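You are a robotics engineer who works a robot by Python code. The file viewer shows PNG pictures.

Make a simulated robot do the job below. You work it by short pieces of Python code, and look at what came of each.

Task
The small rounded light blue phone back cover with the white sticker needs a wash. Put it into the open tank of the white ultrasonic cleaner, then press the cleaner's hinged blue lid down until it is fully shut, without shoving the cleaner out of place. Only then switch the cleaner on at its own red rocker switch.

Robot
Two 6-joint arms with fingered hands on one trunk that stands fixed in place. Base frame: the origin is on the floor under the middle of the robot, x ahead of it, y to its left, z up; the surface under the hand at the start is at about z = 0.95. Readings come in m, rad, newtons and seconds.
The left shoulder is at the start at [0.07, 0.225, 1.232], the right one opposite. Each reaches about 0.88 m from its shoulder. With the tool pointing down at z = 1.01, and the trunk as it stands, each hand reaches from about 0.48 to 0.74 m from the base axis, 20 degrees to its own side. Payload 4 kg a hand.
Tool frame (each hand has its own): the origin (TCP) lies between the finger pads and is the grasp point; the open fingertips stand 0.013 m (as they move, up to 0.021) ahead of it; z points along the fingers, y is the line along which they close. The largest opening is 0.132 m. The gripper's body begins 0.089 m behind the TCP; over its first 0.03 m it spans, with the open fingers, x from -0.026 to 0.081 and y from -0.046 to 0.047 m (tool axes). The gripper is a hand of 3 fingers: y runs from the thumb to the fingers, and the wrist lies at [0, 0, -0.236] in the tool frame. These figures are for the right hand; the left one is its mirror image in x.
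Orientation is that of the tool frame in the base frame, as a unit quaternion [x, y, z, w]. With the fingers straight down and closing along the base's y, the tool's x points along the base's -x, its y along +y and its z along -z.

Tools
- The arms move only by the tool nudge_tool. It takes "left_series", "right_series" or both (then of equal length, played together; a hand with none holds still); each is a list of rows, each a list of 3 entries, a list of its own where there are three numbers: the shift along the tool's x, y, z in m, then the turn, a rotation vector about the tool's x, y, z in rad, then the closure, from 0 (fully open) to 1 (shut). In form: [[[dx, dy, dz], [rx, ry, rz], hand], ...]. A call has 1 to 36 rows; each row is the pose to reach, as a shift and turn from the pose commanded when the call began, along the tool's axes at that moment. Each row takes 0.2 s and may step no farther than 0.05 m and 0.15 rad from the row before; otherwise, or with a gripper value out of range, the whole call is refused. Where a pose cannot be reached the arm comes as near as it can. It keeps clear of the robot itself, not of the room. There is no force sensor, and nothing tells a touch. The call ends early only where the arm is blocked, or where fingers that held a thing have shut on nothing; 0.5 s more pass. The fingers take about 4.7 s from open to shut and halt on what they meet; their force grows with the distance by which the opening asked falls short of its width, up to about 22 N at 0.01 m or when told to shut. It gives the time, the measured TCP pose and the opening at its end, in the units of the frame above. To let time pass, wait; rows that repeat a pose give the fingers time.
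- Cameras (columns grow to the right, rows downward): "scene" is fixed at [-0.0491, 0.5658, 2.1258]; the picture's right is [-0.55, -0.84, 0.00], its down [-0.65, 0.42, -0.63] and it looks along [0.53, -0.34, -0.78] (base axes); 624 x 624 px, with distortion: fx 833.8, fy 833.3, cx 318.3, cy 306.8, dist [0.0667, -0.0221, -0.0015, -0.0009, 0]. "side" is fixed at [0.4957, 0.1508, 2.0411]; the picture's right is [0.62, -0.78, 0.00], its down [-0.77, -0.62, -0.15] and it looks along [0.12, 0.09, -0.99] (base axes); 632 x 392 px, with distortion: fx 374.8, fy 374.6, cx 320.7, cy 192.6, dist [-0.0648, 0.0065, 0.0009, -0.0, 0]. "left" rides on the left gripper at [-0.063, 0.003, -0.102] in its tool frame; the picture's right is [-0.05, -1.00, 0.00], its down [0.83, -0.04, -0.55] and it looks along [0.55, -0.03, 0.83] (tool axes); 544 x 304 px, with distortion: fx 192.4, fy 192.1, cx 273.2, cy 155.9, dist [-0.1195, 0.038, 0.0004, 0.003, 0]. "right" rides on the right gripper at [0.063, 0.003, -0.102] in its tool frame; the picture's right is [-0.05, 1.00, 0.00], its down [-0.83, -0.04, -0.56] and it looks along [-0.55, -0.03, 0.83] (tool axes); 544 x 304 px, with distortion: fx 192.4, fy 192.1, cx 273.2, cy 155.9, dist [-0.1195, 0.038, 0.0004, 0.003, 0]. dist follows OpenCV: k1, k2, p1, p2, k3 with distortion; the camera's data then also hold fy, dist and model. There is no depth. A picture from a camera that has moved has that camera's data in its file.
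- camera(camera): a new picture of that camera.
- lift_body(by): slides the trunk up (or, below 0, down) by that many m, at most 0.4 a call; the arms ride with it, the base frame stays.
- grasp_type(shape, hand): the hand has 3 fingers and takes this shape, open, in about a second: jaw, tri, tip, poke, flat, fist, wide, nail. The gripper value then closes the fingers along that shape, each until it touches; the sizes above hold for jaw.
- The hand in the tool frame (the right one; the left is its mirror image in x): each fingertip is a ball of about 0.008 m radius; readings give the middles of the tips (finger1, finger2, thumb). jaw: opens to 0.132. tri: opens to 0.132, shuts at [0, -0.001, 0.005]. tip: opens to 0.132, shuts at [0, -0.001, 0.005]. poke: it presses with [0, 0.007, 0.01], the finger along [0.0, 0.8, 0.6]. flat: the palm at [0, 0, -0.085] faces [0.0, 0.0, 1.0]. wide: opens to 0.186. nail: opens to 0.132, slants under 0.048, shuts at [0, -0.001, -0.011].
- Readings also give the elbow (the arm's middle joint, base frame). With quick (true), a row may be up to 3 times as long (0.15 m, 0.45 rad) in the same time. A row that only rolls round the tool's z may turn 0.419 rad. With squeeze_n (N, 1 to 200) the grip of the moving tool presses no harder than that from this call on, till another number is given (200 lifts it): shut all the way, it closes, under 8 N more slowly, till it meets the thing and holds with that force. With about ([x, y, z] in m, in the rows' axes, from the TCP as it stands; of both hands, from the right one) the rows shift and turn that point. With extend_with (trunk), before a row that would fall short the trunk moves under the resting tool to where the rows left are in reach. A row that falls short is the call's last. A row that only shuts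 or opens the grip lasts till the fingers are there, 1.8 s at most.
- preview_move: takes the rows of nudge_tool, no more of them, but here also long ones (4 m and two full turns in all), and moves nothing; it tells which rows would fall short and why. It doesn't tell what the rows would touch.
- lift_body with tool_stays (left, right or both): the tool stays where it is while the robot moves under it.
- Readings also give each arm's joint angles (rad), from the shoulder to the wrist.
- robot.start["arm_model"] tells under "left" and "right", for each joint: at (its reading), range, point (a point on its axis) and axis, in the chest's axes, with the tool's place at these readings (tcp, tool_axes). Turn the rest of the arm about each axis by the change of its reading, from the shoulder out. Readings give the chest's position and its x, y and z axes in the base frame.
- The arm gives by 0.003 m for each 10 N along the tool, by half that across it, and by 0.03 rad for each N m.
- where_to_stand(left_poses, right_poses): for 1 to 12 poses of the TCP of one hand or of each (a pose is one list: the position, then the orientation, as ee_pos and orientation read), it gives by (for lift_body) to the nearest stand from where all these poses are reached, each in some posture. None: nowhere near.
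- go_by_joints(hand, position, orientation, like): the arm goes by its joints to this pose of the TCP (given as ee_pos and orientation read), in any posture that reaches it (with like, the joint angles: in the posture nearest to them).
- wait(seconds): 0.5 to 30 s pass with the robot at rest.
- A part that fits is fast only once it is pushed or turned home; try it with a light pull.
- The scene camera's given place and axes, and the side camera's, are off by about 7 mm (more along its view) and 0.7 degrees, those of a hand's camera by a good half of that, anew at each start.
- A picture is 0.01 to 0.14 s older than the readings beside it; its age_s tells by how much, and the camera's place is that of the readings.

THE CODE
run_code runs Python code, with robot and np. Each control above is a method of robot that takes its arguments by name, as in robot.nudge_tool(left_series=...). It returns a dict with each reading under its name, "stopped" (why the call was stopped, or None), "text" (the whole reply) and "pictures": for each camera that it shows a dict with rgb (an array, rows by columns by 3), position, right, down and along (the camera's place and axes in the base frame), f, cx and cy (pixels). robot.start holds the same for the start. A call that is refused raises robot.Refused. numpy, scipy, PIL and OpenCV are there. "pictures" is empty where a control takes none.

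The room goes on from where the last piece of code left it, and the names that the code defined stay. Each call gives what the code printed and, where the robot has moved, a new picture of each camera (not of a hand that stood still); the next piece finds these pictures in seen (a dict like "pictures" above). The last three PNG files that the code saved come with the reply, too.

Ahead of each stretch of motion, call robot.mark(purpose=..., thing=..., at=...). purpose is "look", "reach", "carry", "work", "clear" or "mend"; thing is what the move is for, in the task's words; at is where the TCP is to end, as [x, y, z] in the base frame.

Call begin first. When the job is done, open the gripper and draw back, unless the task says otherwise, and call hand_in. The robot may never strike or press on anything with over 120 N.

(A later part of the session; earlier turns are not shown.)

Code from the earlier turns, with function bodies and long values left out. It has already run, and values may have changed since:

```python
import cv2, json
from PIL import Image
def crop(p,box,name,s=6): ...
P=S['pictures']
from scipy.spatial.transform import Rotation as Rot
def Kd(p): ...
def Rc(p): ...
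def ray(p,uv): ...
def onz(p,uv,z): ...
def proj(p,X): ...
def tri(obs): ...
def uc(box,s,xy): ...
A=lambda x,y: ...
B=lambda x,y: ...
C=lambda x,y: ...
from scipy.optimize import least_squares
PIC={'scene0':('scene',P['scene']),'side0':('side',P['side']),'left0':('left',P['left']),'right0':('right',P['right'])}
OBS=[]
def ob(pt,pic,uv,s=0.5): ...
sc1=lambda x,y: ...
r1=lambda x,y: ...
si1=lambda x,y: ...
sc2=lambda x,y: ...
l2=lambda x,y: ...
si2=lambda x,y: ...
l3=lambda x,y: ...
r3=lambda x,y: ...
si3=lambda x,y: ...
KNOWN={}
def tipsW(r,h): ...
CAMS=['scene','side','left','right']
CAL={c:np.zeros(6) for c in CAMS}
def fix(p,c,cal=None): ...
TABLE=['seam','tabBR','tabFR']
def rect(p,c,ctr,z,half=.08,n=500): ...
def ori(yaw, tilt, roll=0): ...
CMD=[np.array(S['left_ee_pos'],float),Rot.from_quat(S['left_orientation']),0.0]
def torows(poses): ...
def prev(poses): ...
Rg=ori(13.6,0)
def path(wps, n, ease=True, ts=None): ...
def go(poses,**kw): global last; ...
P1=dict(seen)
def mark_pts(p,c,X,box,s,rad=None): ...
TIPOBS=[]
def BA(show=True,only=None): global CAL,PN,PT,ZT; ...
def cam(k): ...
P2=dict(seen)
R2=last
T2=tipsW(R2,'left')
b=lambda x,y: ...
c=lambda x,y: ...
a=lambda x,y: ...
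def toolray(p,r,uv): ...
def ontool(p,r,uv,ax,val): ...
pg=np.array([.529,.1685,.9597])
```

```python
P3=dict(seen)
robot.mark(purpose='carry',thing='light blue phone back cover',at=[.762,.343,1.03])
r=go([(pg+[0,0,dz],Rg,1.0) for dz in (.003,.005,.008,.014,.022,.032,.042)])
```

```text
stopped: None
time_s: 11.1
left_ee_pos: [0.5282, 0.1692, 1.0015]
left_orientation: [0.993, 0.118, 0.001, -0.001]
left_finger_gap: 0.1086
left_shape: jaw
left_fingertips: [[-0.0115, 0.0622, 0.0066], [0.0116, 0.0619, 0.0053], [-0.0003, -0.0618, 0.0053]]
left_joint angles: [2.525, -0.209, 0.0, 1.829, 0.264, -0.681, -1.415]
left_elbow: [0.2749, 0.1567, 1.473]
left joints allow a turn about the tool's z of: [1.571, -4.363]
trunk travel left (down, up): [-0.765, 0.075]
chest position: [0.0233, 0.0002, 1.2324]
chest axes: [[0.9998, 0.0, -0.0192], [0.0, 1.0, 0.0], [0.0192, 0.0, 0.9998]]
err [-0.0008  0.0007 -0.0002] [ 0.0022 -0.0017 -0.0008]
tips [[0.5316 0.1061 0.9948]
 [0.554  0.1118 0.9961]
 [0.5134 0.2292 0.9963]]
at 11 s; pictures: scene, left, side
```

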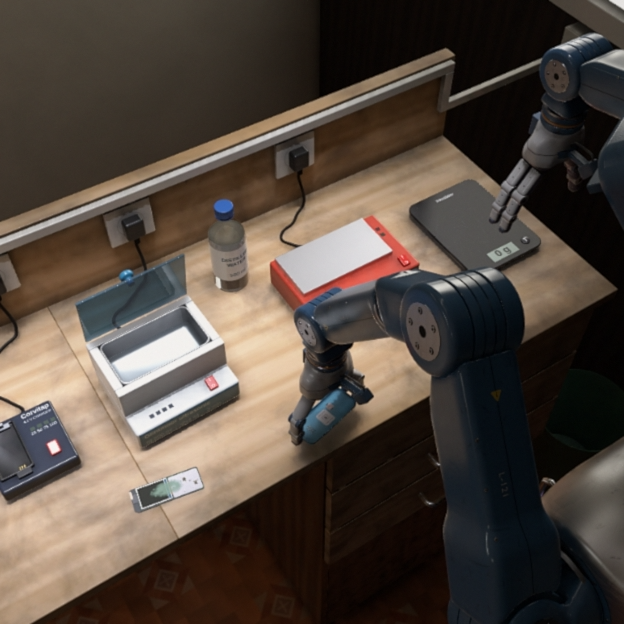

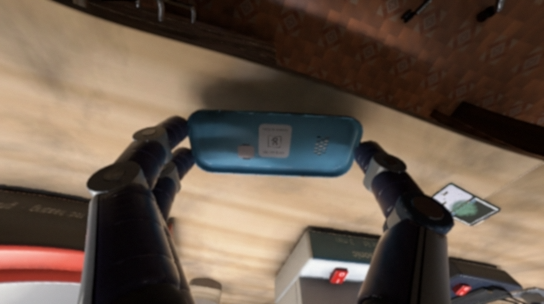

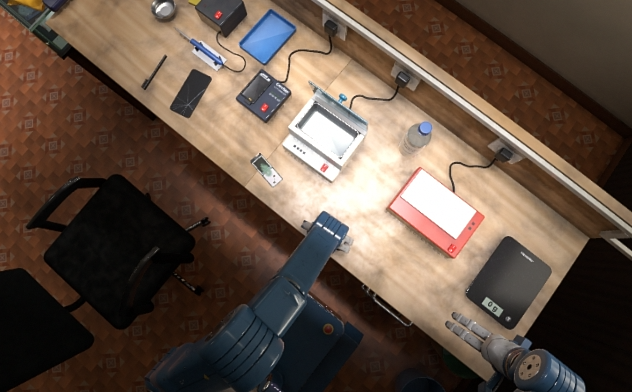

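```python
P4=dict(seen);R4=last
Rp=ori(1.9,18)
ps=path([((.575,.215,1.085),ori(10,6),1),((.68,.315,1.11),ori(4,15),1),((.742,.343,1.095),Rp,1)],16)
prev(ps)
r=go(ps)
```

```text
every row is in reach
left fingertips at the last pose, as now bent (base frame): [[0.735, 0.281, 1.085], [0.758, 0.282, 1.093], [0.742, 0.405, 1.09]]
stopped: None
time_s: 15.5
left_ee_pos: [0.7425, 0.3429, 1.0961]
left_orientation: [0.988, 0.015, 0.155, -0.003]
left_finger_gap: 0.1086
left_shape: jaw
left_fingertips: [[-0.0115, 0.0622, 0.0066], [0.0116, 0.0619, 0.0053], [-0.0003, -0.0618, 0.0053]]
left_joint angles: [2.232, 0.222, 0.0, 0.963, -0.101, -0.93, -1.691]
left_elbow: [0.3383, 0.2955, 1.401]
left joints allow a turn about the tool's z of: [1.222, -4.712]
trunk travel left (down, up): [-0.765, 0.075]
chest position: [0.0234, 0.0001, 1.2325]
chest axes: [[0.9998, 0.0, -0.0193], [0.0, 1.0, 0.0001], [0.0193, -0.0001, 0.9998]]
err [ 0.0005 -0.0001  0.0011] [ 0.0012  0.003  -0.0026]
tips [[0.7355 0.2805 1.0862]
 [0.7571 0.2814 1.0945]
 [0.7419 0.4047 1.091 ]]
at 16 s; pictures: scene, left, side
```

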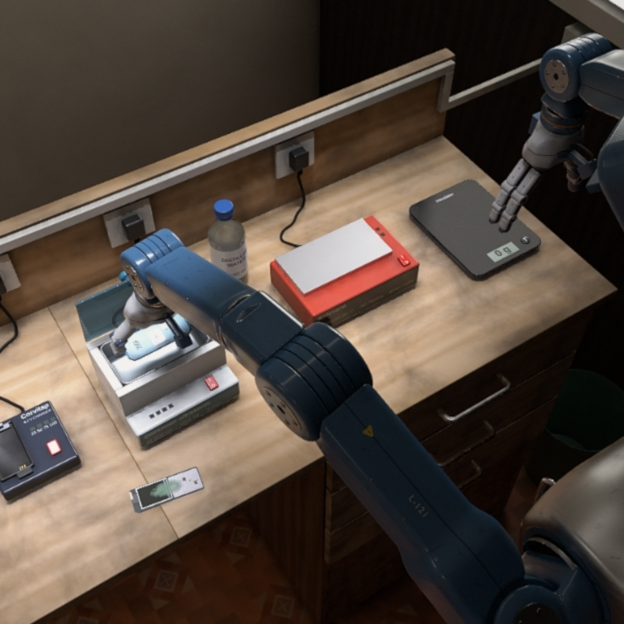

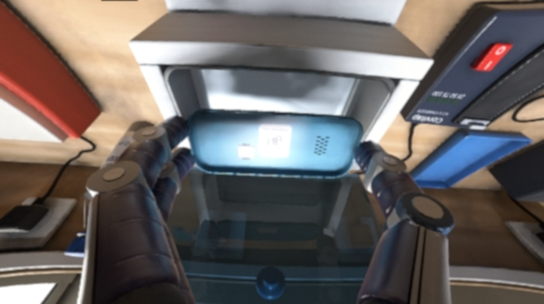

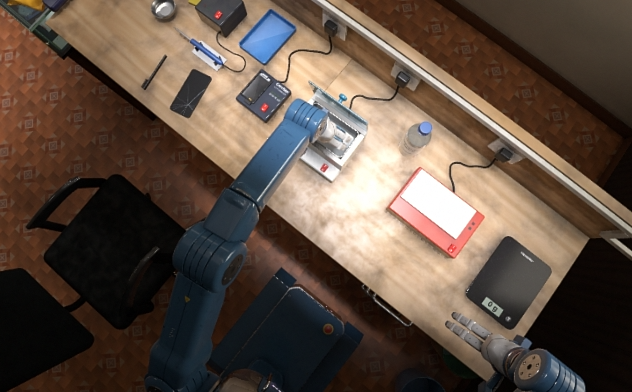

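```python
P5=dict(seen);R5=last
crop(P5['left'],(80,0,280,210),'a.png',5)
crop(P5['left'],(270,0,470,230),'b.png',5)
crop(P5['scene'],(60,220,260,440),'c.png',5)
```

```text
at 16 s; pictures: a.png, b.png, c.png
```

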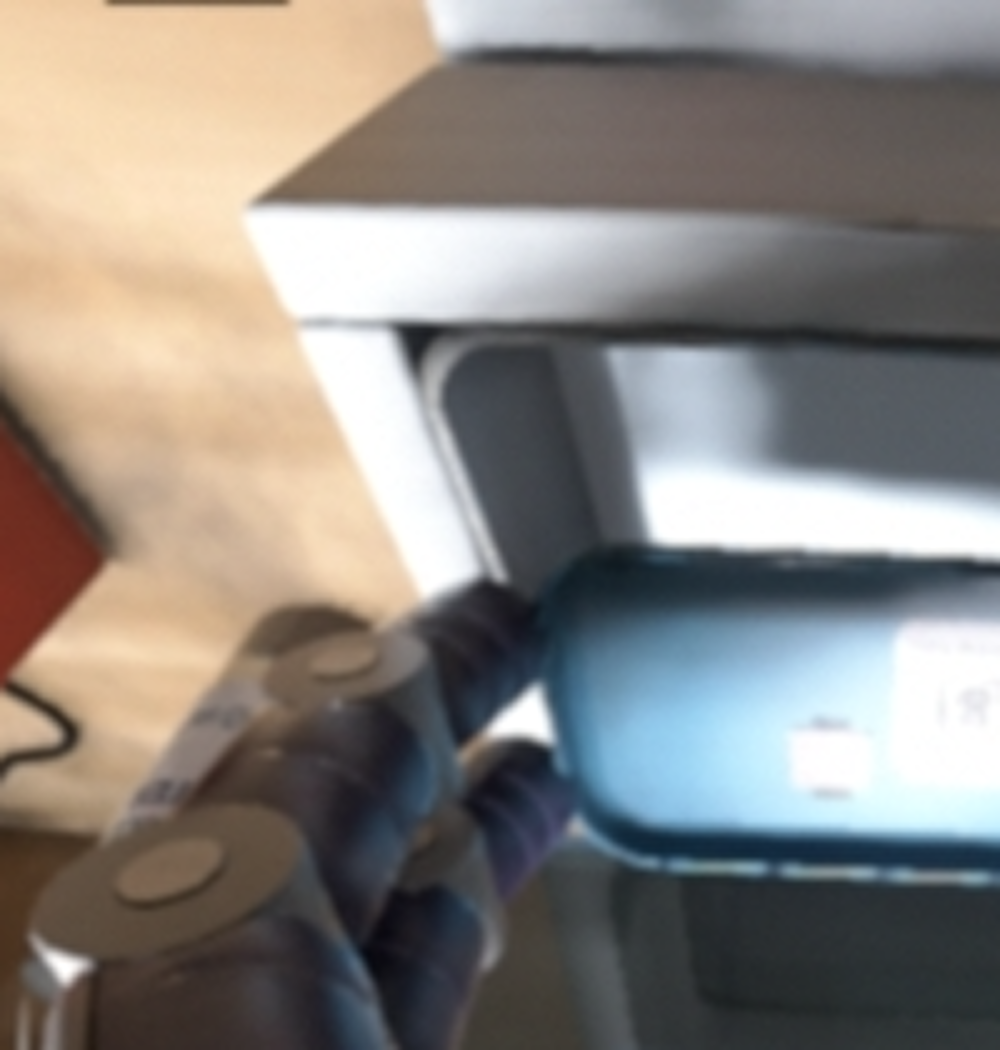

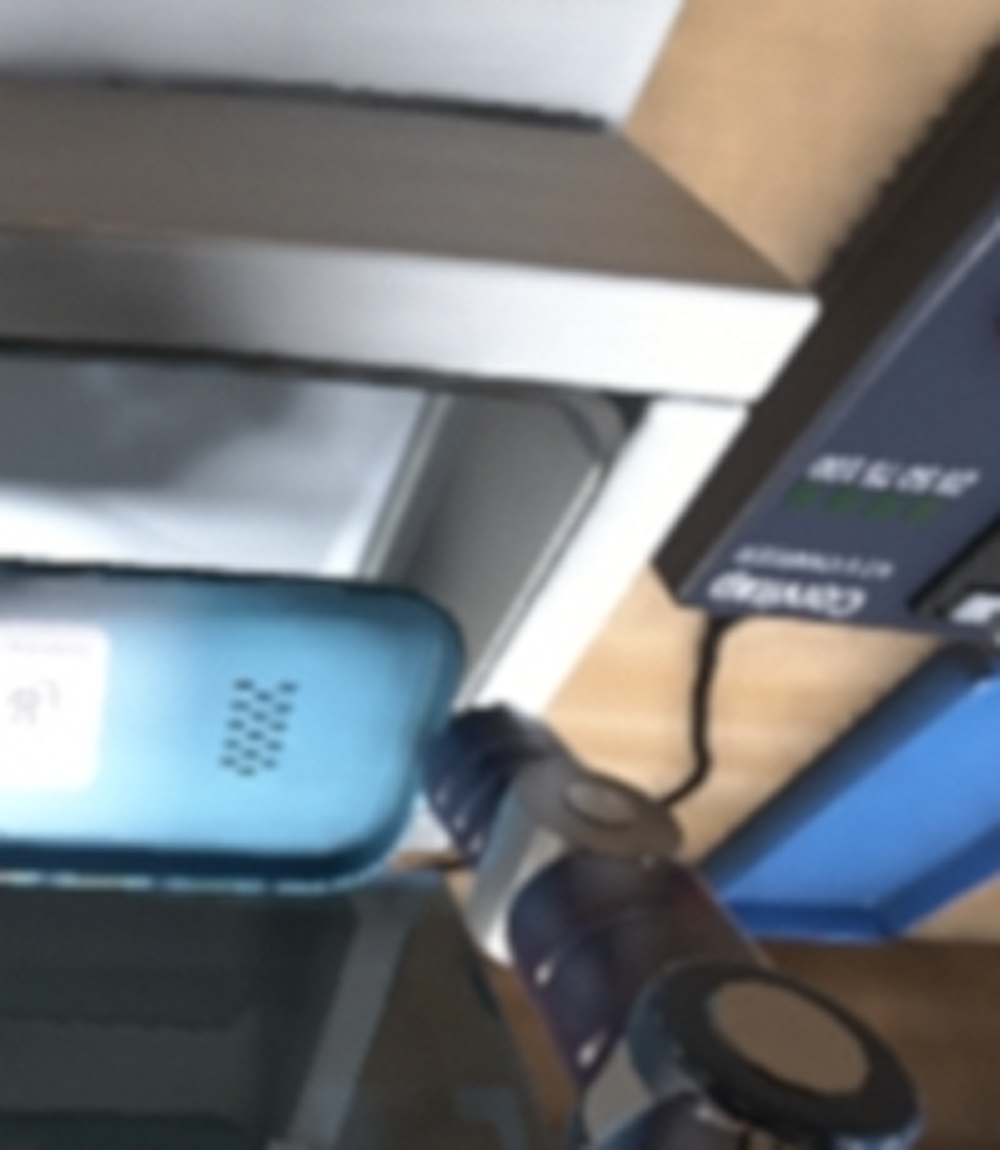

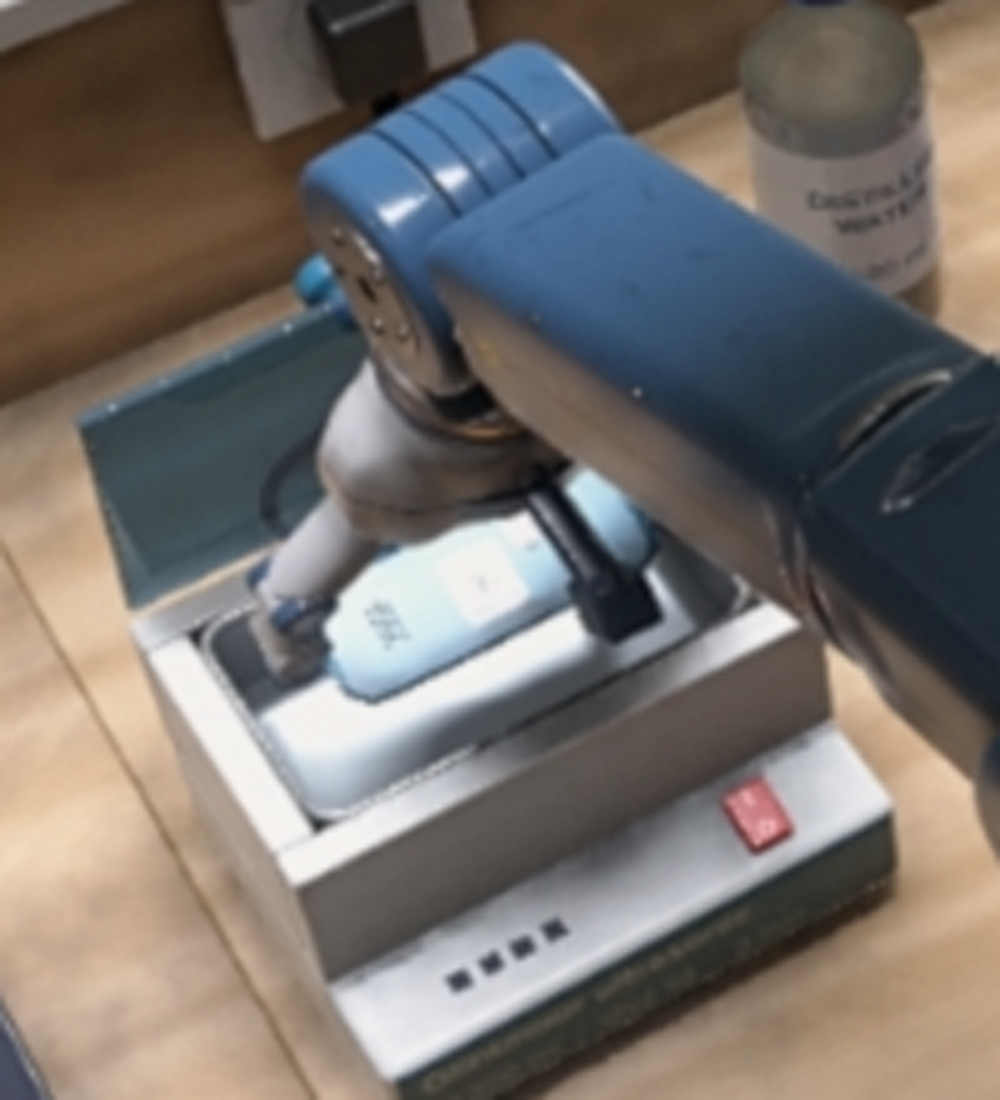

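```python
import inspect
PIC['left5']=('left',P5['left'])
a=lambda x,y:uc((80,0),5,(x,y)); b=lambda x,y:uc((270,0),5,(x,y))
ob('topFR','left5',a(246,207));ob('tankFR','left5',a(390,325));ob('topFL','left5',b(820,297));ob('tankFL','left5',b(651,399))
ob('stepR','left5',a(443,58),.8);ob('stepR','scene0',A(833,621),.7);ob('stepL','left5',b(620,130),.8);ob('stepL','scene0',A(328,885),.7)
ob('knob','left5',(270.5,283),1.5)
BA(only=['sticker','switch','topFR','topFL','tankFR','tankFL','tankBR','tankBL','stepR','stepL','knob','lidTL','lidTR','panelFL','panelFR'])
q=cam('left5')
zt=np.mean([PT[k][2] for k in('topFR','topFL','tankFR','tankFL')]);print('zt',zt)
FR,FL=onz(q,a(246,207),zt),onz(q,b(820,297),zt); ey=(FL-FR)/np.linalg.norm(FL-FR); ex=np.cross(ey,[0,0,1]); O=(FR+FL)/2
print('yaw',np.degrees(np.arctan2(ex[1],ex[0])),O,np.linalg.norm(FL-FR))
loc=lambda X:np.array([(X-O)@ex,(X-O)@ey,X[2]])
print('hole',loc(onz(q,a(390,325),zt)),loc(onz(q,b(651,399),zt)))
print('inner R',loc(onz(q,a(446,425),zt)),loc(onz(q,a(503,570),zt)))
print('inner L',loc(onz(q,b(590,470),zt)),loc(onz(q,b(465,693),zt)))
def ony(q,uv,y):
    o,v=ray(q,uv);return o+v*(y-(o-O)@ey)/(v@ey)
for n,uv,y in [('R mid',a(556,360),-.075),('R mid',a(603,535),-.075),('R floor',a(608,355),-.075),('R floor',a(648,535),-.075),('L1',b(425,398),.075),('L1',b(357,570),.075),('L2',b(447,400),.075)]: print(n,loc(ony(q,uv,y)))
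print('finger joints',ontool(P5['left'],R5,a(343,660),0,-.0215),ontool(P5['left'],R5,a(268,682),0,-.021),ontool(P5['left'],R5,a(170,870),0,-.0225),ontool(P5['left'],R5,a(33,920),0,-.022))
print('thumb joints',ontool(P5['left'],R5,b(600,800),0,-.0105),ontool(P5['left'],R5,b(681,830),0,-.010),ontool(P5['left'],R5,b(790,1035),0,-.0115),ontool(P5['left'],R5,b(915,1100),0,-.011))
```

```text
cost 28.838153351468286 table 0.94669575072729
scene [ 0.0057 -0.0006  0.001  -0.0007  0.0006 -0.0075]
side [-0.001  -0.0004 -0.      0.0008 -0.0068 -0.0005]
left [-0.0016 -0.0036  0.0028 -0.0037  0.0011 -0.0001]
right [-0.0002  0.0007 -0.0022 -0.001   0.0005  0.0026]
left0 pose noise (base) [-0.0012 -0.0003 -0.0001]
right0 pose noise (base) [ 0.     -0.      0.0002]
left1 pose noise (base) [ 0.0005 -0.0001 -0.0006]
left2 pose noise (base) [-0.0008 -0.0002  0.0002]
left5 pose noise (base) [ 0.0005 -0.0008  0.0004]
sticker [0.5282 0.1684 0.9505]
switch [0.6744 0.2926 1.0029]
topFR [0.6991 0.2517 1.052 ]
topFL [0.6928 0.4339 1.0553]
tankFR [0.7127 0.265  1.0532]
tankFL [0.708  0.4209 1.0554]
tankBR [0.8028 0.2672 1.0553]
tankBL [0.7965 0.4222 1.0569]
stepR [0.698  0.2533 0.9946]
stepL [0.6929 0.4338 0.9959]
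knob [0.8185 0.3464 1.1589]
lidTL [0.7919 0.4345 1.1742]
lidTR [0.7975 0.256  1.1735]
panelFL [0.6549 0.4308 0.9909]
panelFR [0.6601 0.2521 0.9904]
[('rf2', 'scene0', array([ 0.7, -1.1])), ('lf1', 'scene0', array([1.2, 0.5])), ('lf2', 'scene0', array([1.4, 0.3])), ('lt1', 'scene1', array([ 2.3, -1.1])), ('panelFR', 'left2', array([-1.3, -0.3])), ('tip', 'left', array([-0.7, -1.6])), ('tip', 'left', array([ 1.2, -0.6]))]
zt 1.0540042287792264
yaw 1.591870961935842 [0.6958 0.3441 1.054 ] 0.1820950869370528
hole [ 0.0142 -0.0791  1.054 ] [0.0151 0.0775 1.054 ]
inner R [ 0.0285 -0.0766  1.054 ] [ 0.0541 -0.0764  1.054 ]
inner L [0.0264 0.0747 1.054 ] [0.072  0.0752 1.054 ]
R mid [ 0.0386 -0.075   1.0172]
R mid [ 0.0753 -0.075   1.0175]
R floor [ 0.0503 -0.075   0.9932]
R floor [ 0.0933 -0.075   0.9941]
L1 [0.0491 0.075  0.9958]
L1 [0.0925 0.075  0.996 ]
L2 [0.0443 0.075  1.0048]
finger joints [-0.0215  0.0614 -0.0169] [-0.021   0.0669 -0.0208] [-0.0225  0.0554 -0.0496] [-0.022   0.0616 -0.0546]
thumb joints [-0.0105 -0.0611 -0.0158] [-0.01   -0.0683 -0.02  ] [-0.0115 -0.0593 -0.0493] [-0.011  -0.0657 -0.055 ]
at 16 s; pictures: none, as the robot has not moved
```

```python
LEVEL=[['topFR','topFL','tankFR','tankFL','tankBR','tankBL'],['stepR','stepL'],['panelFL','panelFR'],['lidTL','lidTR'],['d1','d2','d3','d4','logo']]
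def BA(show=True,only=None):
    global PT,CAL,ZT,PN
    names=sorted({o[0] for o in OBS if o[0] not in KNOWN})
    X0=[tri([(fix(PIC[o[1]][1],PIC[o[1]][0]),o[2]) for o in OBS if o[0]==n])[0] for n in names]
    hp=[k for k in PIC if PIC[k][0] in('left','right')]
    x0=np.r_[np.concatenate([CAL[c] for c in CAMS]),0.95,np.zeros(6*len(hp)),np.ravel(X0)]
    n0=25+6*len(hp)
    def un(x):
        cal={c:x[6*i:6*i+6] for i,c in enumerate(CAMS)}
        X=dict(zip(names,x[n0:].reshape(-1,3)));X.update(KNOWN);return cal,X
    def f(x,det=False):
        cal,X=un(x); r=[];D=[]
        for k,(c,p) in PIC.items():
            oo=[o for o in OBS if o[1]==k]
            if not oo: continue
            cc=dict(cal)
            if k in hp: i=hp.index(k); cc[c]=cal[c]+x[25+6*i:31+6*i]
            q=fix(p,c,cc)
            e=proj(q,[X[o[0]] for o in oo])-np.array([o[2] for o in oo])
            r.append((e/np.array([o[3] for o in oo])[:,None]).ravel())
            D+= [(o[0],k,ee) for o,ee in zip(oo,e)]
        for p,c,Xk,uv,sg in TIPOBS:
            e=proj(fix(p,c,cal),Xk)[0]-uv; r.append(e/sg); D.append(('tip',c,e))
        if det: return D
        for c in CAMS:
            s=1 if c in('scene','side') else .55
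            r.append(cal[c]/(s*np.array([.004,.004,.007,.007,.007,.007])))
        r.append((x[25:n0].reshape(-1,6)/np.array([.001]*3+[.002]*3)).ravel())
        r.append([(X[n][2]-x[24])/.0007 for n in TABLE]); r.append([(x[24]-.95)/.001])
        for L in LEVEL:
            z=np.array([X[n][2] for n in L]); r.append((z-z.mean())/.0002)
        return np.concatenate(r)
    s=least_squares(f,x0,loss='soft_l1',f_scale=2,x_scale=.005)
    CAL,PT=un(s.x);ZT=s.x[24];PN={k:s.x[25+6*i:31+6*i] for i,k in enumerate(hp)}
    if show:
        print('cost',s.cost,'table',ZT)
        for c in CAMS: print(c,CAL[c])
        for k in hp: print(k,'pose noise (base)',Rc(PIC[k][1])@PN[k][:3])
        for n in (only or names): print(n,PT[n])
        print([(a,b,np.round(e,1)) for a,b,e in f(s.x,True) if np.linalg.norm(e)>1])
BA(only=['sticker','switch','topFR','topFL','tankFR','tankFL','tankBR','tankBL','stepR','stepL','knob','lidTL','lidTR','panelFL','panelFR'])
FR,FL=PT['topFR'],PT['topFL'];ey=(FL-FR)*[1,1,0];ey/=np.linalg.norm(ey); ex=np.cross(ey,[0,0,1]); O=(FR+FL)/2
print('yaw',np.degrees(np.arctan2(ex[1],ex[0])),O,'centre',O+.06*ex)
print('cover ends in tool',ontool(P5['left'],R5,a(543,690),2,.006),ontool(P5['left'],R5,b(445,730),2,.006))
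print('cover sides',ontool(P5['left'],R5,b(20,561),2,.006),ontool(P5['left'],R5,b(20,886),2,.006))
```

```text
cost 33.89390075361488 table 0.9490966469086829
scene [ 0.0048 -0.0002  0.0018 -0.0003  0.0013 -0.0083]
side [-0.0005 -0.0007 -0.      0.0002 -0.0075 -0.0005]
left [-0.0015 -0.0037  0.0023 -0.0055  0.0014 -0.0011]
right [ 0.0002  0.0009 -0.0032 -0.0011  0.0008  0.0023]
left0 pose noise (base) [-0.0014 -0.0004  0.0002]
right0 pose noise (base) [0.     0.     0.0003]
left1 pose noise (base) [ 0.0004  0.     -0.0004]
left2 pose noise (base) [-0.0008 -0.0001  0.0006]
left5 pose noise (base) [ 0.0005 -0.0016  0.0003]
sticker [0.5276 0.1685 0.952 ]
switch [0.6736 0.2927 1.0043]
topFR [0.6982 0.2522 1.0544]
topFL [0.6928 0.4339 1.0545]
tankFR [0.712  0.2648 1.0545]
tankFL [0.7082 0.4209 1.0545]
tankBR [0.8027 0.2676 1.0545]
tankBL [0.7977 0.422  1.0545]
stepR [0.6977 0.2528 0.9955]
stepL [0.6929 0.4333 0.9955]
knob [0.818  0.3462 1.1593]
lidTL [0.7916 0.4344 1.174 ]
lidTR [0.797  0.2561 1.174 ]
panelFL [0.6543 0.4306 0.9917]
panelFR [0.6593 0.2522 0.9917]
[('rf2', 'scene0', array([ 0.9, -0.9])), ('lf1', 'scene0', array([1.2, 0.5])), ('lf2', 'scene0', array([1.4, 0.3])), ('topFR', 'right0', array([1. , 0.4])), ('tankBR', 'right0', array([-1.2, -1. ])), ('lt1', 'scene1', array([ 2.2, -0.9])), ('panelFR', 'left2', array([-1.3, -0.2])), ('tip', 'left', array([-0.3, -1.8]))]
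yaw 1.6888124631156007 [0.6955 0.343  1.0544] centre [0.7555 0.3448 1.0544]
cover ends in tool [-0.0058  0.053   0.006 ] [-0.0056 -0.0539  0.006 ]
cover sides [-0.0247  0.001   0.006 ] [ 0.0226 -0.0016  0.006 ]
at 16 s; pictures: none, as the robot has not moved
```

```python
Rp=ori(1.8,18)
robot.mark(purpose='carry',thing='light blue phone back cover',at=[.757,.346,1.02])
ps=path([((.751,.3457,1.074),Rp,1),((.755,.3458,1.05),Rp,1)],7)
r=go(ps)
P6=r['pictures'];R6=r
print(P6.keys())
```

```text
stopped: None
time_s: 17.9
left_ee_pos: [0.7532, 0.3475, 1.0494]
left_orientation: [0.988, 0.013, 0.153, -0.001]
left_finger_gap: 0.1087
left_shape: jaw
left_fingertips: [[-0.0115, 0.0622, 0.0066], [0.0116, 0.0619, 0.0053], [-0.0003, -0.0618, 0.0053]]
left_joint angles: [2.122, 0.222, 0.0, 0.904, -0.072, -0.887, -1.716]
left_elbow: [0.3519, 0.2945, 1.3748]
left joints allow a turn about the tool's z of: [1.222, -4.712]
trunk travel left (down, up): [-0.765, 0.075]
chest position: [0.0234, 0.0003, 1.2325]
chest axes: [[0.9998, 0.0, -0.0192], [0.0, 1.0, -0.0001], [0.0192, 0.0001, 0.9998]]
err [-0.0018  0.0017 -0.0006] [-0.0022  0.0068 -0.0054]
tips [[0.7459 0.2851 1.0398]
 [0.7675 0.2859 1.048 ]
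 [0.7529 0.4093 1.0441]]
dict_keys([])
at 18 s; pictures: scene, left, side
```

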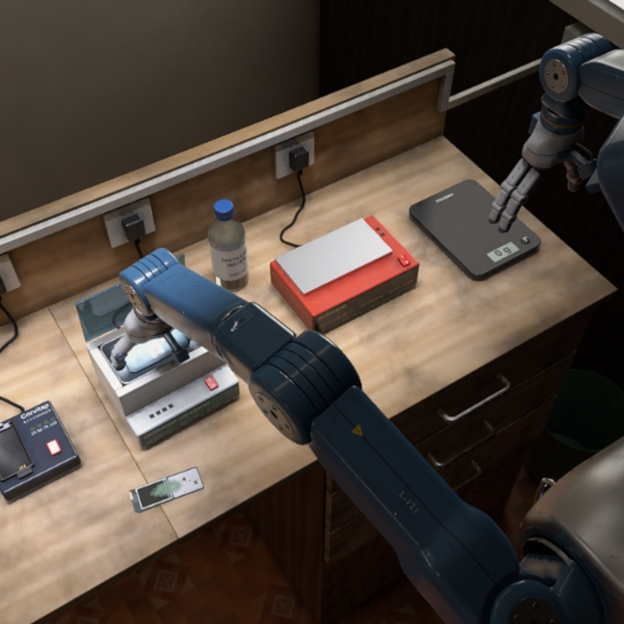

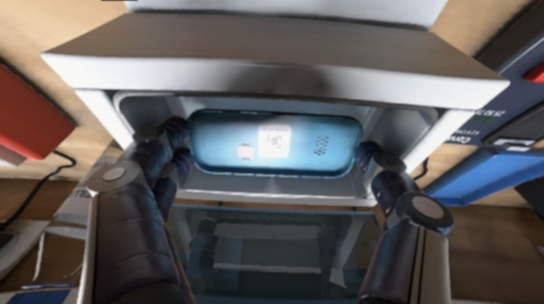

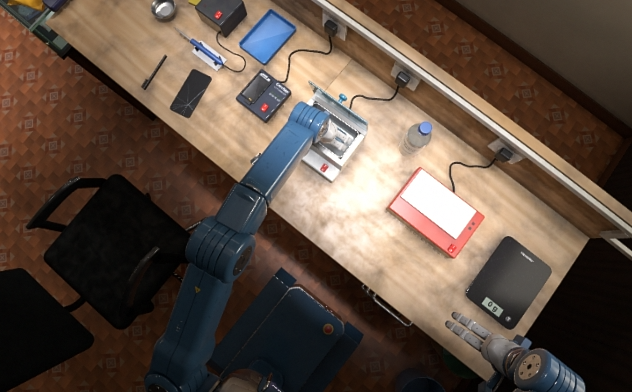

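```python
P6=dict(seen)
crop(P6['left'],(30,0,270,230),'a.png',5)
crop(P6['left'],(290,0,530,230),'b.png',5)
crop(P1['side'],(280,75,375,190),'c.png',10)
```

```text
at 18 s; pictures: a.png, b.png, c.png
```

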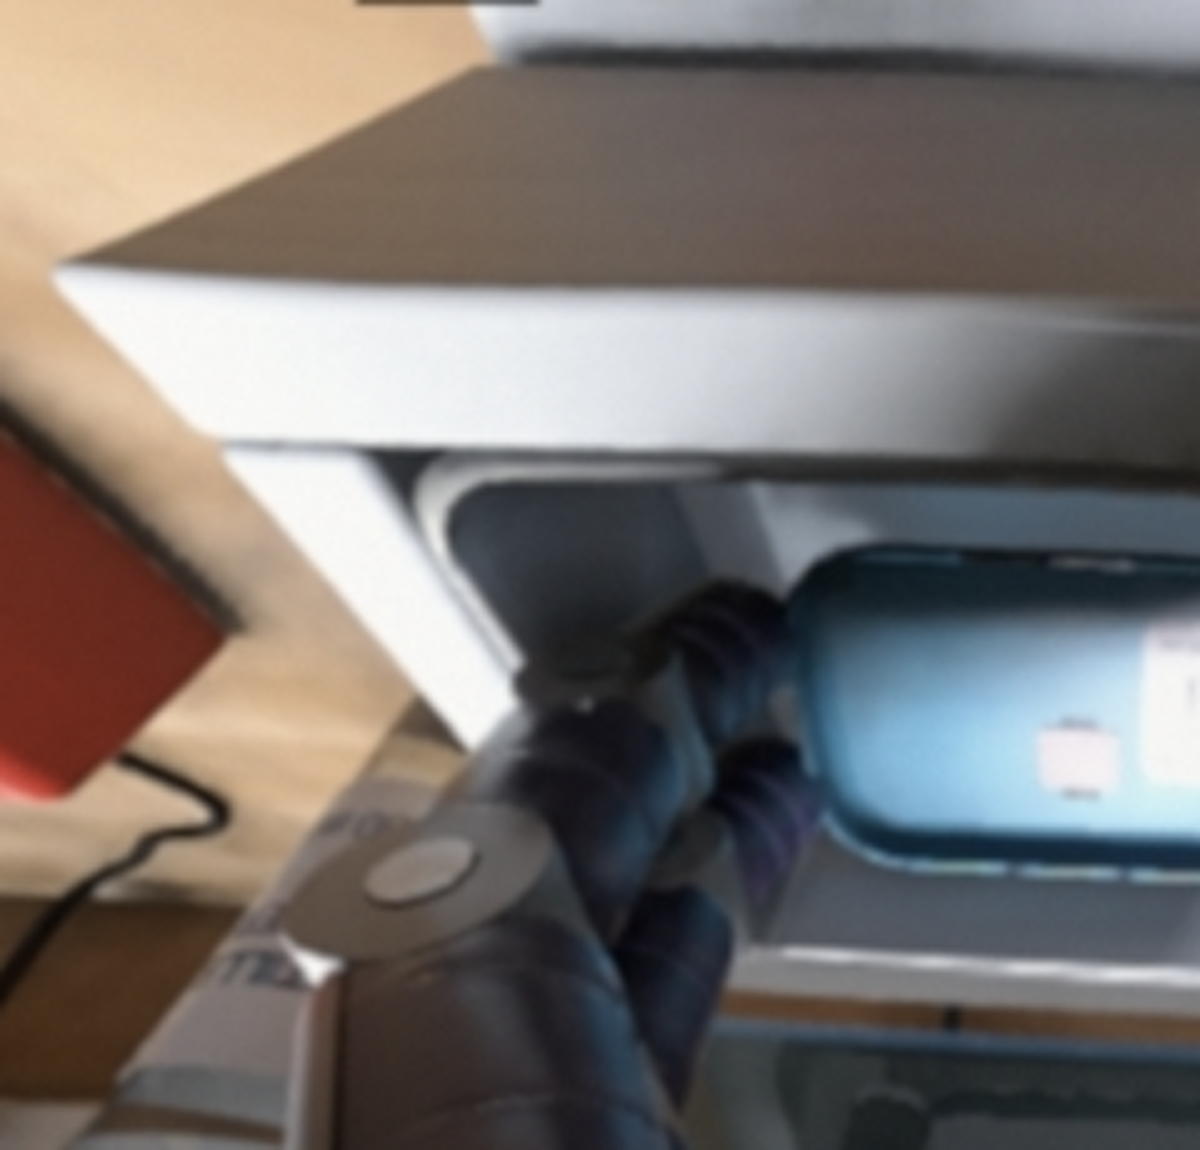

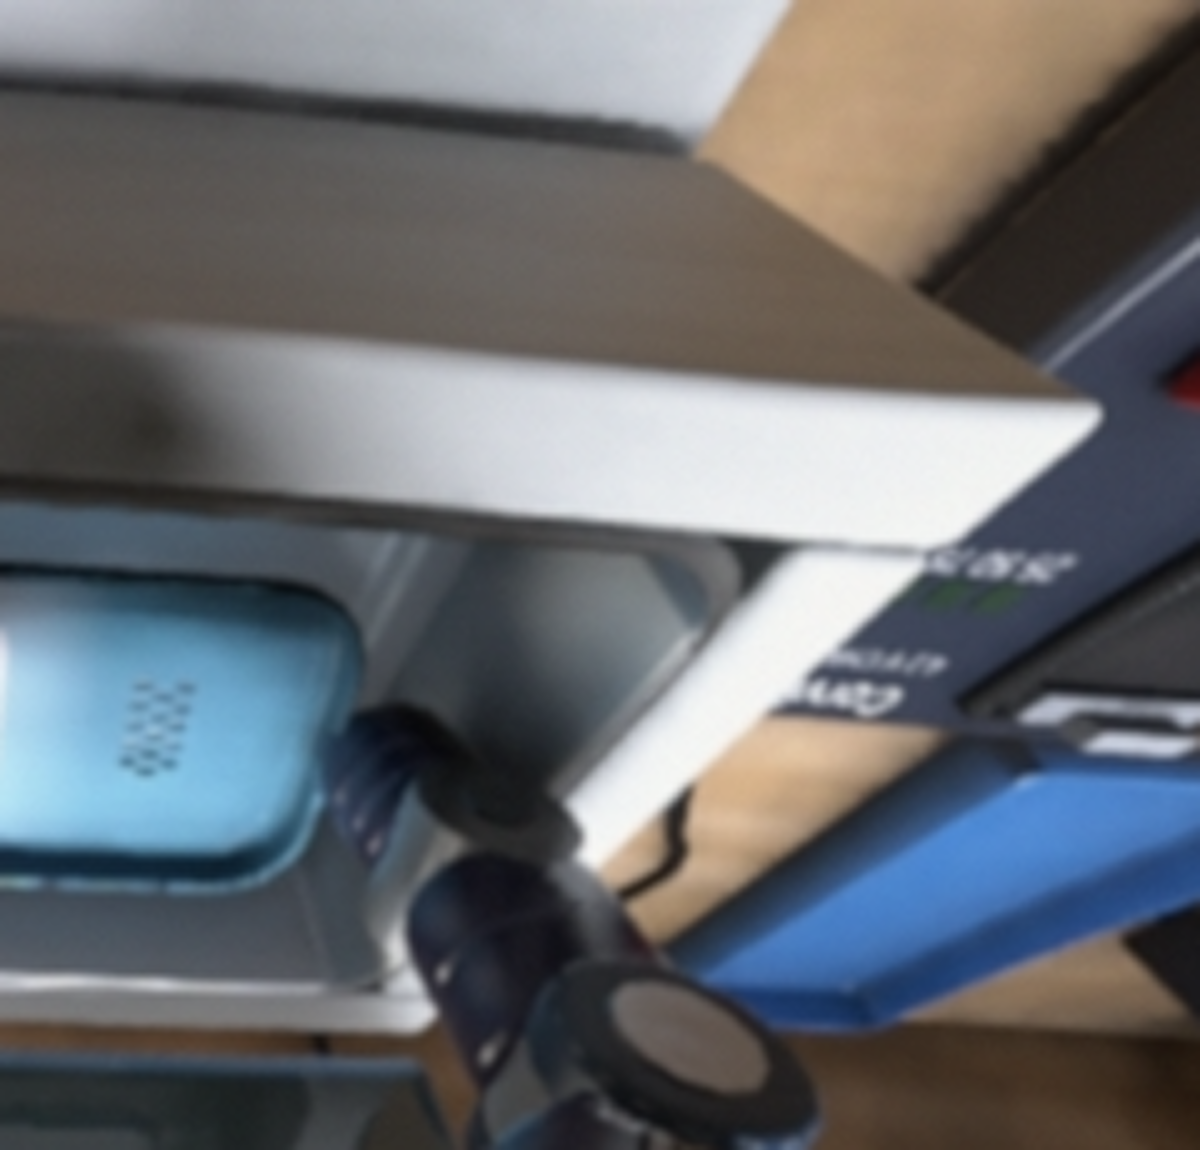

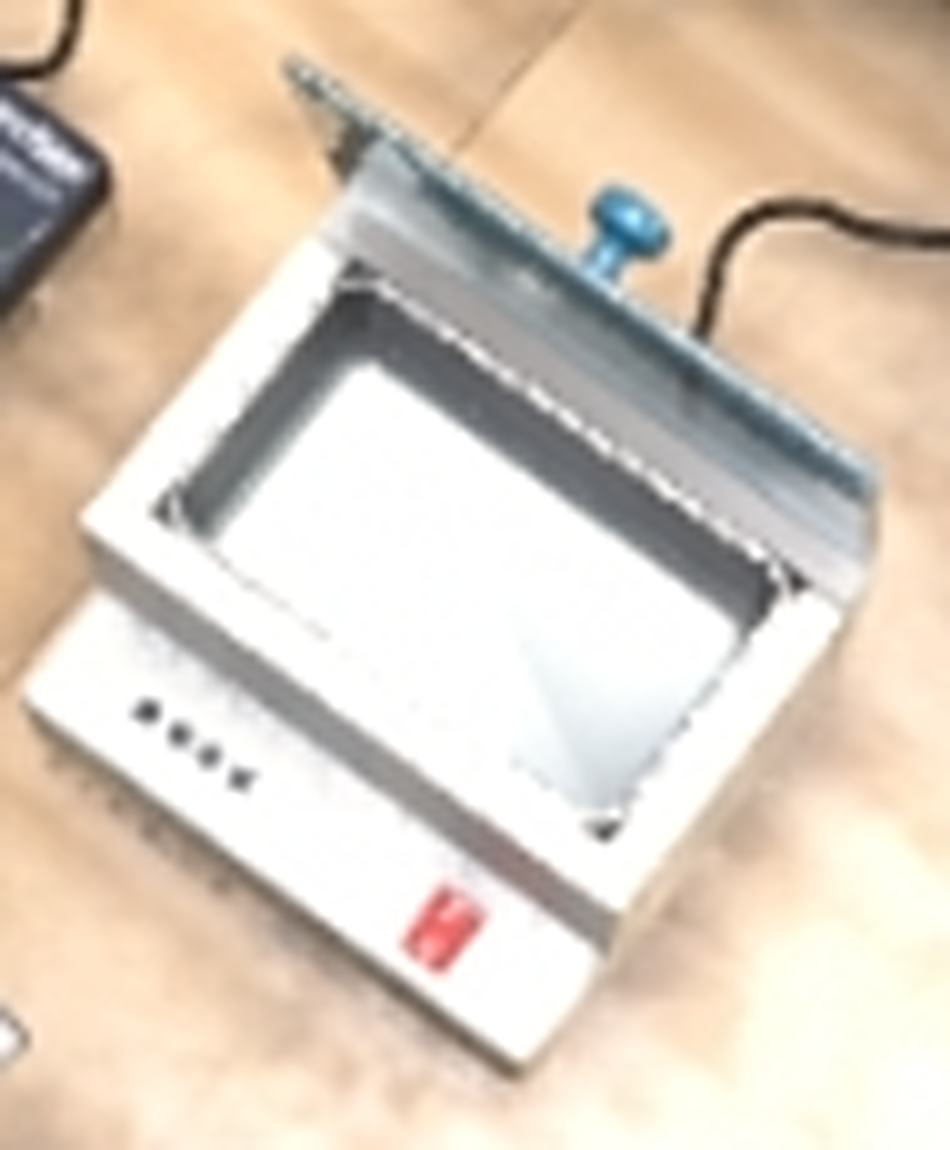

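```python
PIC['left6']=('left',P6['left'])
a6=lambda x,y:uc((30,0),5,(x,y)); b6=lambda x,y:uc((290,0),5,(x,y)); s1=lambda x,y:uc((280,75),10,(x,y))
ob('topFR','left6',a6(50,266));ob('tankFR','left6',a6(366,453));ob('topFL','left6',b6(1110,403));ob('tankFL','left6',b6(800,547))
ob('stepR','left6',a6(497,60),.8);ob('stepL','left6',b6(692,155),.8)
ob('topBL','left6',b6(427,1033),.8);ob('topBL','scene0',A(131,522),.7)
ob('panelFR','side1',s1(523,1065),.7)
BA(only=['switch','topFR','topFL','topBL','tankFR','tankFL','tankBR','tankBL','stepR','stepL','knob','lidTL','lidTR','panelFL','panelFR'])
FR,FL=PT['topFR'],PT['topFL'];ey=(FL-FR)*[1,1,0];ey/=np.linalg.norm(ey); ex=np.cross(ey,[0,0,1]); O=(FR+FL)/2
print('yaw',np.degrees(np.arctan2(ex[1],ex[0])),O,'hand',loc(np.array(R6['left_ee_pos'])+Rc(P6['left'])@PN['left6'][:3]))
zt=O[2];q6=cam('left6');q5=cam('left5')
print('inner R',loc(onz(q6,a6(458,560),zt)),loc(onz(q6,a6(520,652),zt)),'L',loc(onz(q6,b6(685,635),zt)),loc(onz(q6,b6(550,780),zt)))
print('inner front',loc(onz(q6,a6(900,485),zt)),'back',loc(onz(q6,a6(1000,957),zt)))
for z in (.995,1.0,1.005,1.01,1.015,1.02):
    print(z,'R floor',[round(loc(onz(q,uv,z))[1],4) for q,uv in[(q5,a(648,535)),(q6,a6(765,535)),(cam('scene0'),A(665,482))]],
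      'L floor',[round(loc(onz(q,uv,z))[1],4) for q,uv in[(q5,b(357,570)),(q6,b6(395,540)),(cam('side1'),s1(285,450))]],
      'back',[round(loc(onz(q,uv,z))[0],4) for q,uv in[(cam('scene0'),A(440,523)),(cam('side1'),s1(550,490))]])
```

```text
cost 38.386048727094376 table 0.9490170878337011
scene [ 0.0048 -0.0004  0.0012 -0.0005  0.0012 -0.0087]
side [-0.0006 -0.0008 -0.0004  0.0002 -0.0076 -0.0009]
left [-0.0017 -0.0038  0.0023 -0.0057  0.0018 -0.0012]
right [ 0.0002  0.0009 -0.0031 -0.0011  0.0009  0.0021]
left0 pose noise (base) [-0.0014 -0.0003  0.0003]
right0 pose noise (base) [0.     0.     0.0003]
left1 pose noise (base) [ 0.0003  0.0001 -0.0004]
left2 pose noise (base) [-0.0009  0.0001  0.0005]
left5 pose noise (base) [ 0.0006 -0.0011  0.0001]
left6 pose noise (base) [-0.0001 -0.0007  0.0003]
switch [0.6736 0.2929 1.0041]
topFR [0.6982 0.2523 1.0543]
topFL [0.693  0.434  1.0543]
topBL [0.8105 0.4374 1.056 ]
tankFR [0.7123 0.2654 1.0543]
tankFL [0.7081 0.4214 1.0544]
tankBR [0.8028 0.2679 1.0544]
tankBL [0.7977 0.4223 1.0543]
stepR [0.6984 0.2525 0.9939]
stepL [0.6935 0.4337 0.9939]
knob [0.8181 0.3465 1.1592]
lidTL [0.7916 0.4347 1.1739]
lidTR [0.797  0.2564 1.1739]
panelFL [0.6542 0.4309 0.9916]
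panelFR [0.6592 0.2523 0.9916]
[('rf2', 'scene0', array([ 1. , -0.8])), ('lf1', 'scene0', array([1.3, 0.4])), ('lf2', 'scene0', array([1.5, 0.2])), ('topFR', 'right0', array([1. , 0.4])), ('tankBR', 'right0', array([-1.2, -1. ])), ('lt1', 'scene1', array([ 2.2, -1. ])), ('panelFR', 'left2', array([-1.4, -0.2])), ('tip', 'left', array([-0.2, -1.8])), ('tip', 'left', array([ 0.9, -0.6]))]
yaw 1.6368620711020234 [0.6956 0.3432 1.0543] hand [0.0576 0.002  1.0497]
inner R [ 0.0262 -0.0762  1.0543] [ 0.0387 -0.0762  1.0543] L [0.0261 0.0746 1.0543] [0.0497 0.0736 1.0543]
inner front [ 0.0167 -0.0299  1.0543] back [ 0.1014 -0.032   1.0543]
0.995 R floor [np.float64(-0.0745), np.float64(-0.0778), np.float64(-0.073)] L floor [np.float64(0.0759), np.float64(0.0773), np.float64(0.0737)] back [np.float64(0.1088), np.float64(0.1018)]
1.0 R floor [np.float64(-0.0725), np.float64(-0.0749), np.float64(-0.0716)] L floor [np.float64(0.0735), np.float64(0.0741), np.float64(0.0725)] back [np.float64(0.1051), np.float64(0.1003)]
1.005 R floor [np.float64(-0.0705), np.float64(-0.072), np.float64(-0.0702)] L floor [np.float64(0.0711), np.float64(0.071), np.float64(0.0713)] back [np.float64(0.1013), np.float64(0.0988)]
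1.01 R floor [np.float64(-0.0686), np.float64(-0.0691), np.float64(-0.0689)] L floor [np.float64(0.0688), np.float64(0.0678), np.float64(0.07)] back [np.float64(0.0975), np.float64(0.0974)]
1.015 R floor [np.float64(-0.0666), np.float64(-0.0663), np.float64(-0.0675)] L floor [np.float64(0.0664), np.float64(0.0646), np.float64(0.0688)] back [np.float64(0.0938), np.float64(0.0959)]
1.02 R floor [np.float64(-0.0647), np.float64(-0.0634), np.float64(-0.0661)] L floor [np.float64(0.064), np.float64(0.0615), np.float64(0.0675)] back [np.float64(0.09), np.float64(0.0944)]
at 18 s; pictures: none, as the robot has not moved
```

```python
pp=np.array([.7575,.3437,1.031])
robot.mark(purpose='carry',thing='light blue phone back cover',at=pp.tolist())
ps=path([((.7565,.3439,1.042),Rp,1),(pp,Rp,1)],5)
r=go(ps)
if r['stopped'] is None and abs(r['left_finger_gap']-.1086)<.003:
    robot.mark(purpose='clear',thing='light blue phone back cover',at=pp.tolist())
    r=go([(pp,Rp,.15)])
```

```text
stopped: None
time_s: 19.5
left_ee_pos: [0.7586, 0.3445, 1.0319]
left_orientation: [0.988, 0.013, 0.154, -0.001]
left_finger_gap: 0.1083
left_shape: jaw
left_fingertips: [[-0.0117, 0.0603, 0.0056], [0.0116, 0.0619, 0.0053], [-0.0003, -0.0618, 0.0053]]
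left_joint angles: [2.08, 0.218, 0.0, 0.887, -0.058, -0.86, -1.721]
left_elbow: [0.3609, 0.2971, 1.3595]
left joints allow a turn about the tool's z of: [1.222, -4.712]
trunk travel left (down, up): [-0.765, 0.075]
chest position: [0.0234, 0.0004, 1.2324]
chest axes: [[0.9998, 0.0, -0.0192], [0.0, 1.0, -0.0002], [0.0192, 0.0002, 0.9998]]
err [0.0011 0.0008 0.0009] [-0.0022  0.0049 -0.0054]
tips [[0.7507 0.284  1.0231]
 [0.7729 0.2829 1.0305]
 [0.7583 0.4063 1.0266]]
stopped: None
time_s: 20.2
left_ee_pos: [0.7553, 0.3442, 1.029]
left_orientation: [0.988, 0.014, 0.153, -0.001]
left_finger_gap: 0.1083
left_shape: jaw
left_fingertips: [[-0.012, 0.0618, 0.0049], [0.0119, 0.062, 0.0052], [0.0005, -0.0652, 0.0035]]
left_joint angles: [2.082, 0.218, 0.0, 0.892, -0.059, -0.859, -1.719]
left_elbow: [0.3599, 0.294, 1.3602]
left joints allow a turn about the tool's z of: [1.222, -4.712]
trunk travel left (down, up): [-0.765, 0.075]
chest position: [0.0236, 0.0007, 1.2325]
chest axes: [[0.9998, 0.0, -0.0194], [0.0, 1.0, -0.0005], [0.0194, 0.0005, 0.9998]]
err [-0.0022  0.0005 -0.002 ] [-0.0025  0.0068 -0.0034]
tips [[0.7471 0.2821 1.0208]
 [0.7699 0.2826 1.0278]
 [0.755  0.4094 1.0257]]
at 20 s; pictures: scene, left, side
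```

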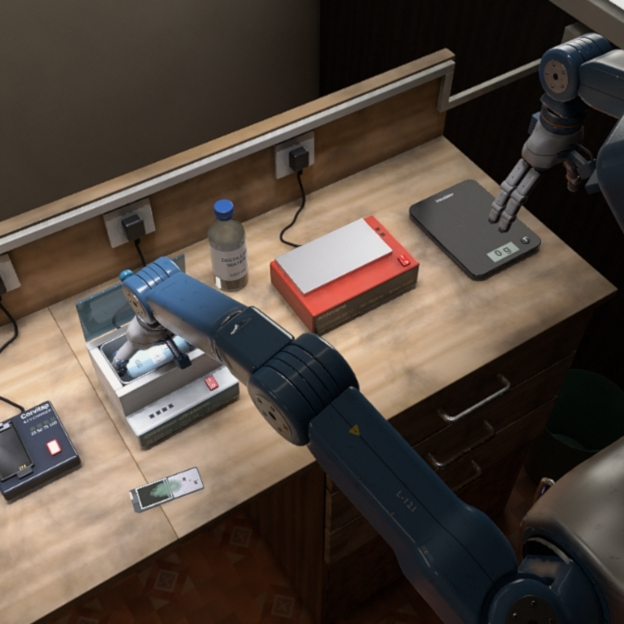

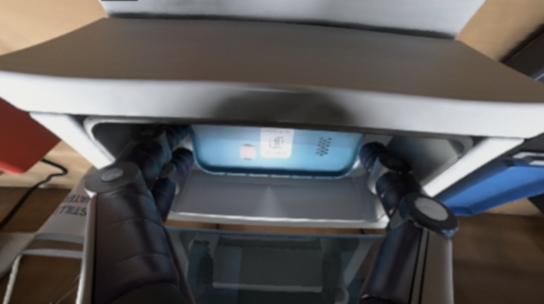

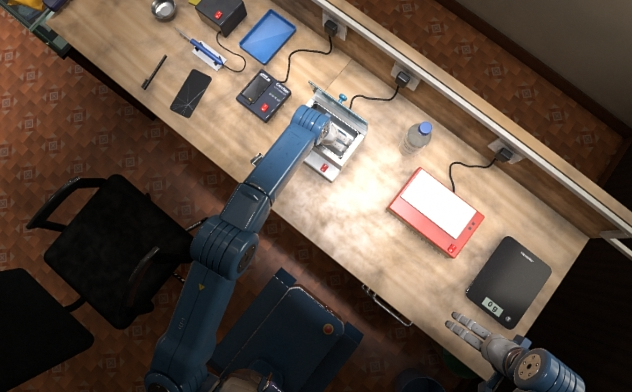

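```python
P7=dict(seen)
rr=robot.camera(camera='left'); print(rr['text'])
p=rr['pictures']['left']
def gam(im,g=.6): return (255*(im/255.)**g).astype(np.uint8)
crop(gam(p['rgb']),(70,100,480,250),'a.png',3)
crop(gam(P6['left']['rgb']),(70,100,480,250),'b.png',3)
i0=cv2.resize(P['scene']['rgb'][290:460,70:250],None,fx=4,fy=4,interpolation=cv2.INTER_CUBIC);i1=cv2.resize(P7['scene']['rgb'][290:460,70:250],None,fx=4,fy=4,interpolation=cv2.INTER_CUBIC)
Image.fromarray(np.hstack([i0,i1])).save('c.png')
def shift(p0,p1,box):
    x0,y0,x1,y1=box
    g=lambda p:cv2.cvtColor(np.ascontiguousarray(p['rgb'][y0:y1,x0:x1]),cv2.COLOR_RGB2GRAY).astype(np.float32)
    W=np.eye(2,3,dtype=np.float32);cc,W=cv2.findTransformECC(g(p0),g(p1),W,cv2.MOTION_TRANSLATION);return W[:,2],cc
print(shift(P['scene'],P7['scene'],(120,385,245,455)))
```

```text
taken
(array([-0.0303,  0.1271], dtype=float32), 0.9518701242353598)
at 20 s; pictures: a.png, b.png, c.png
```

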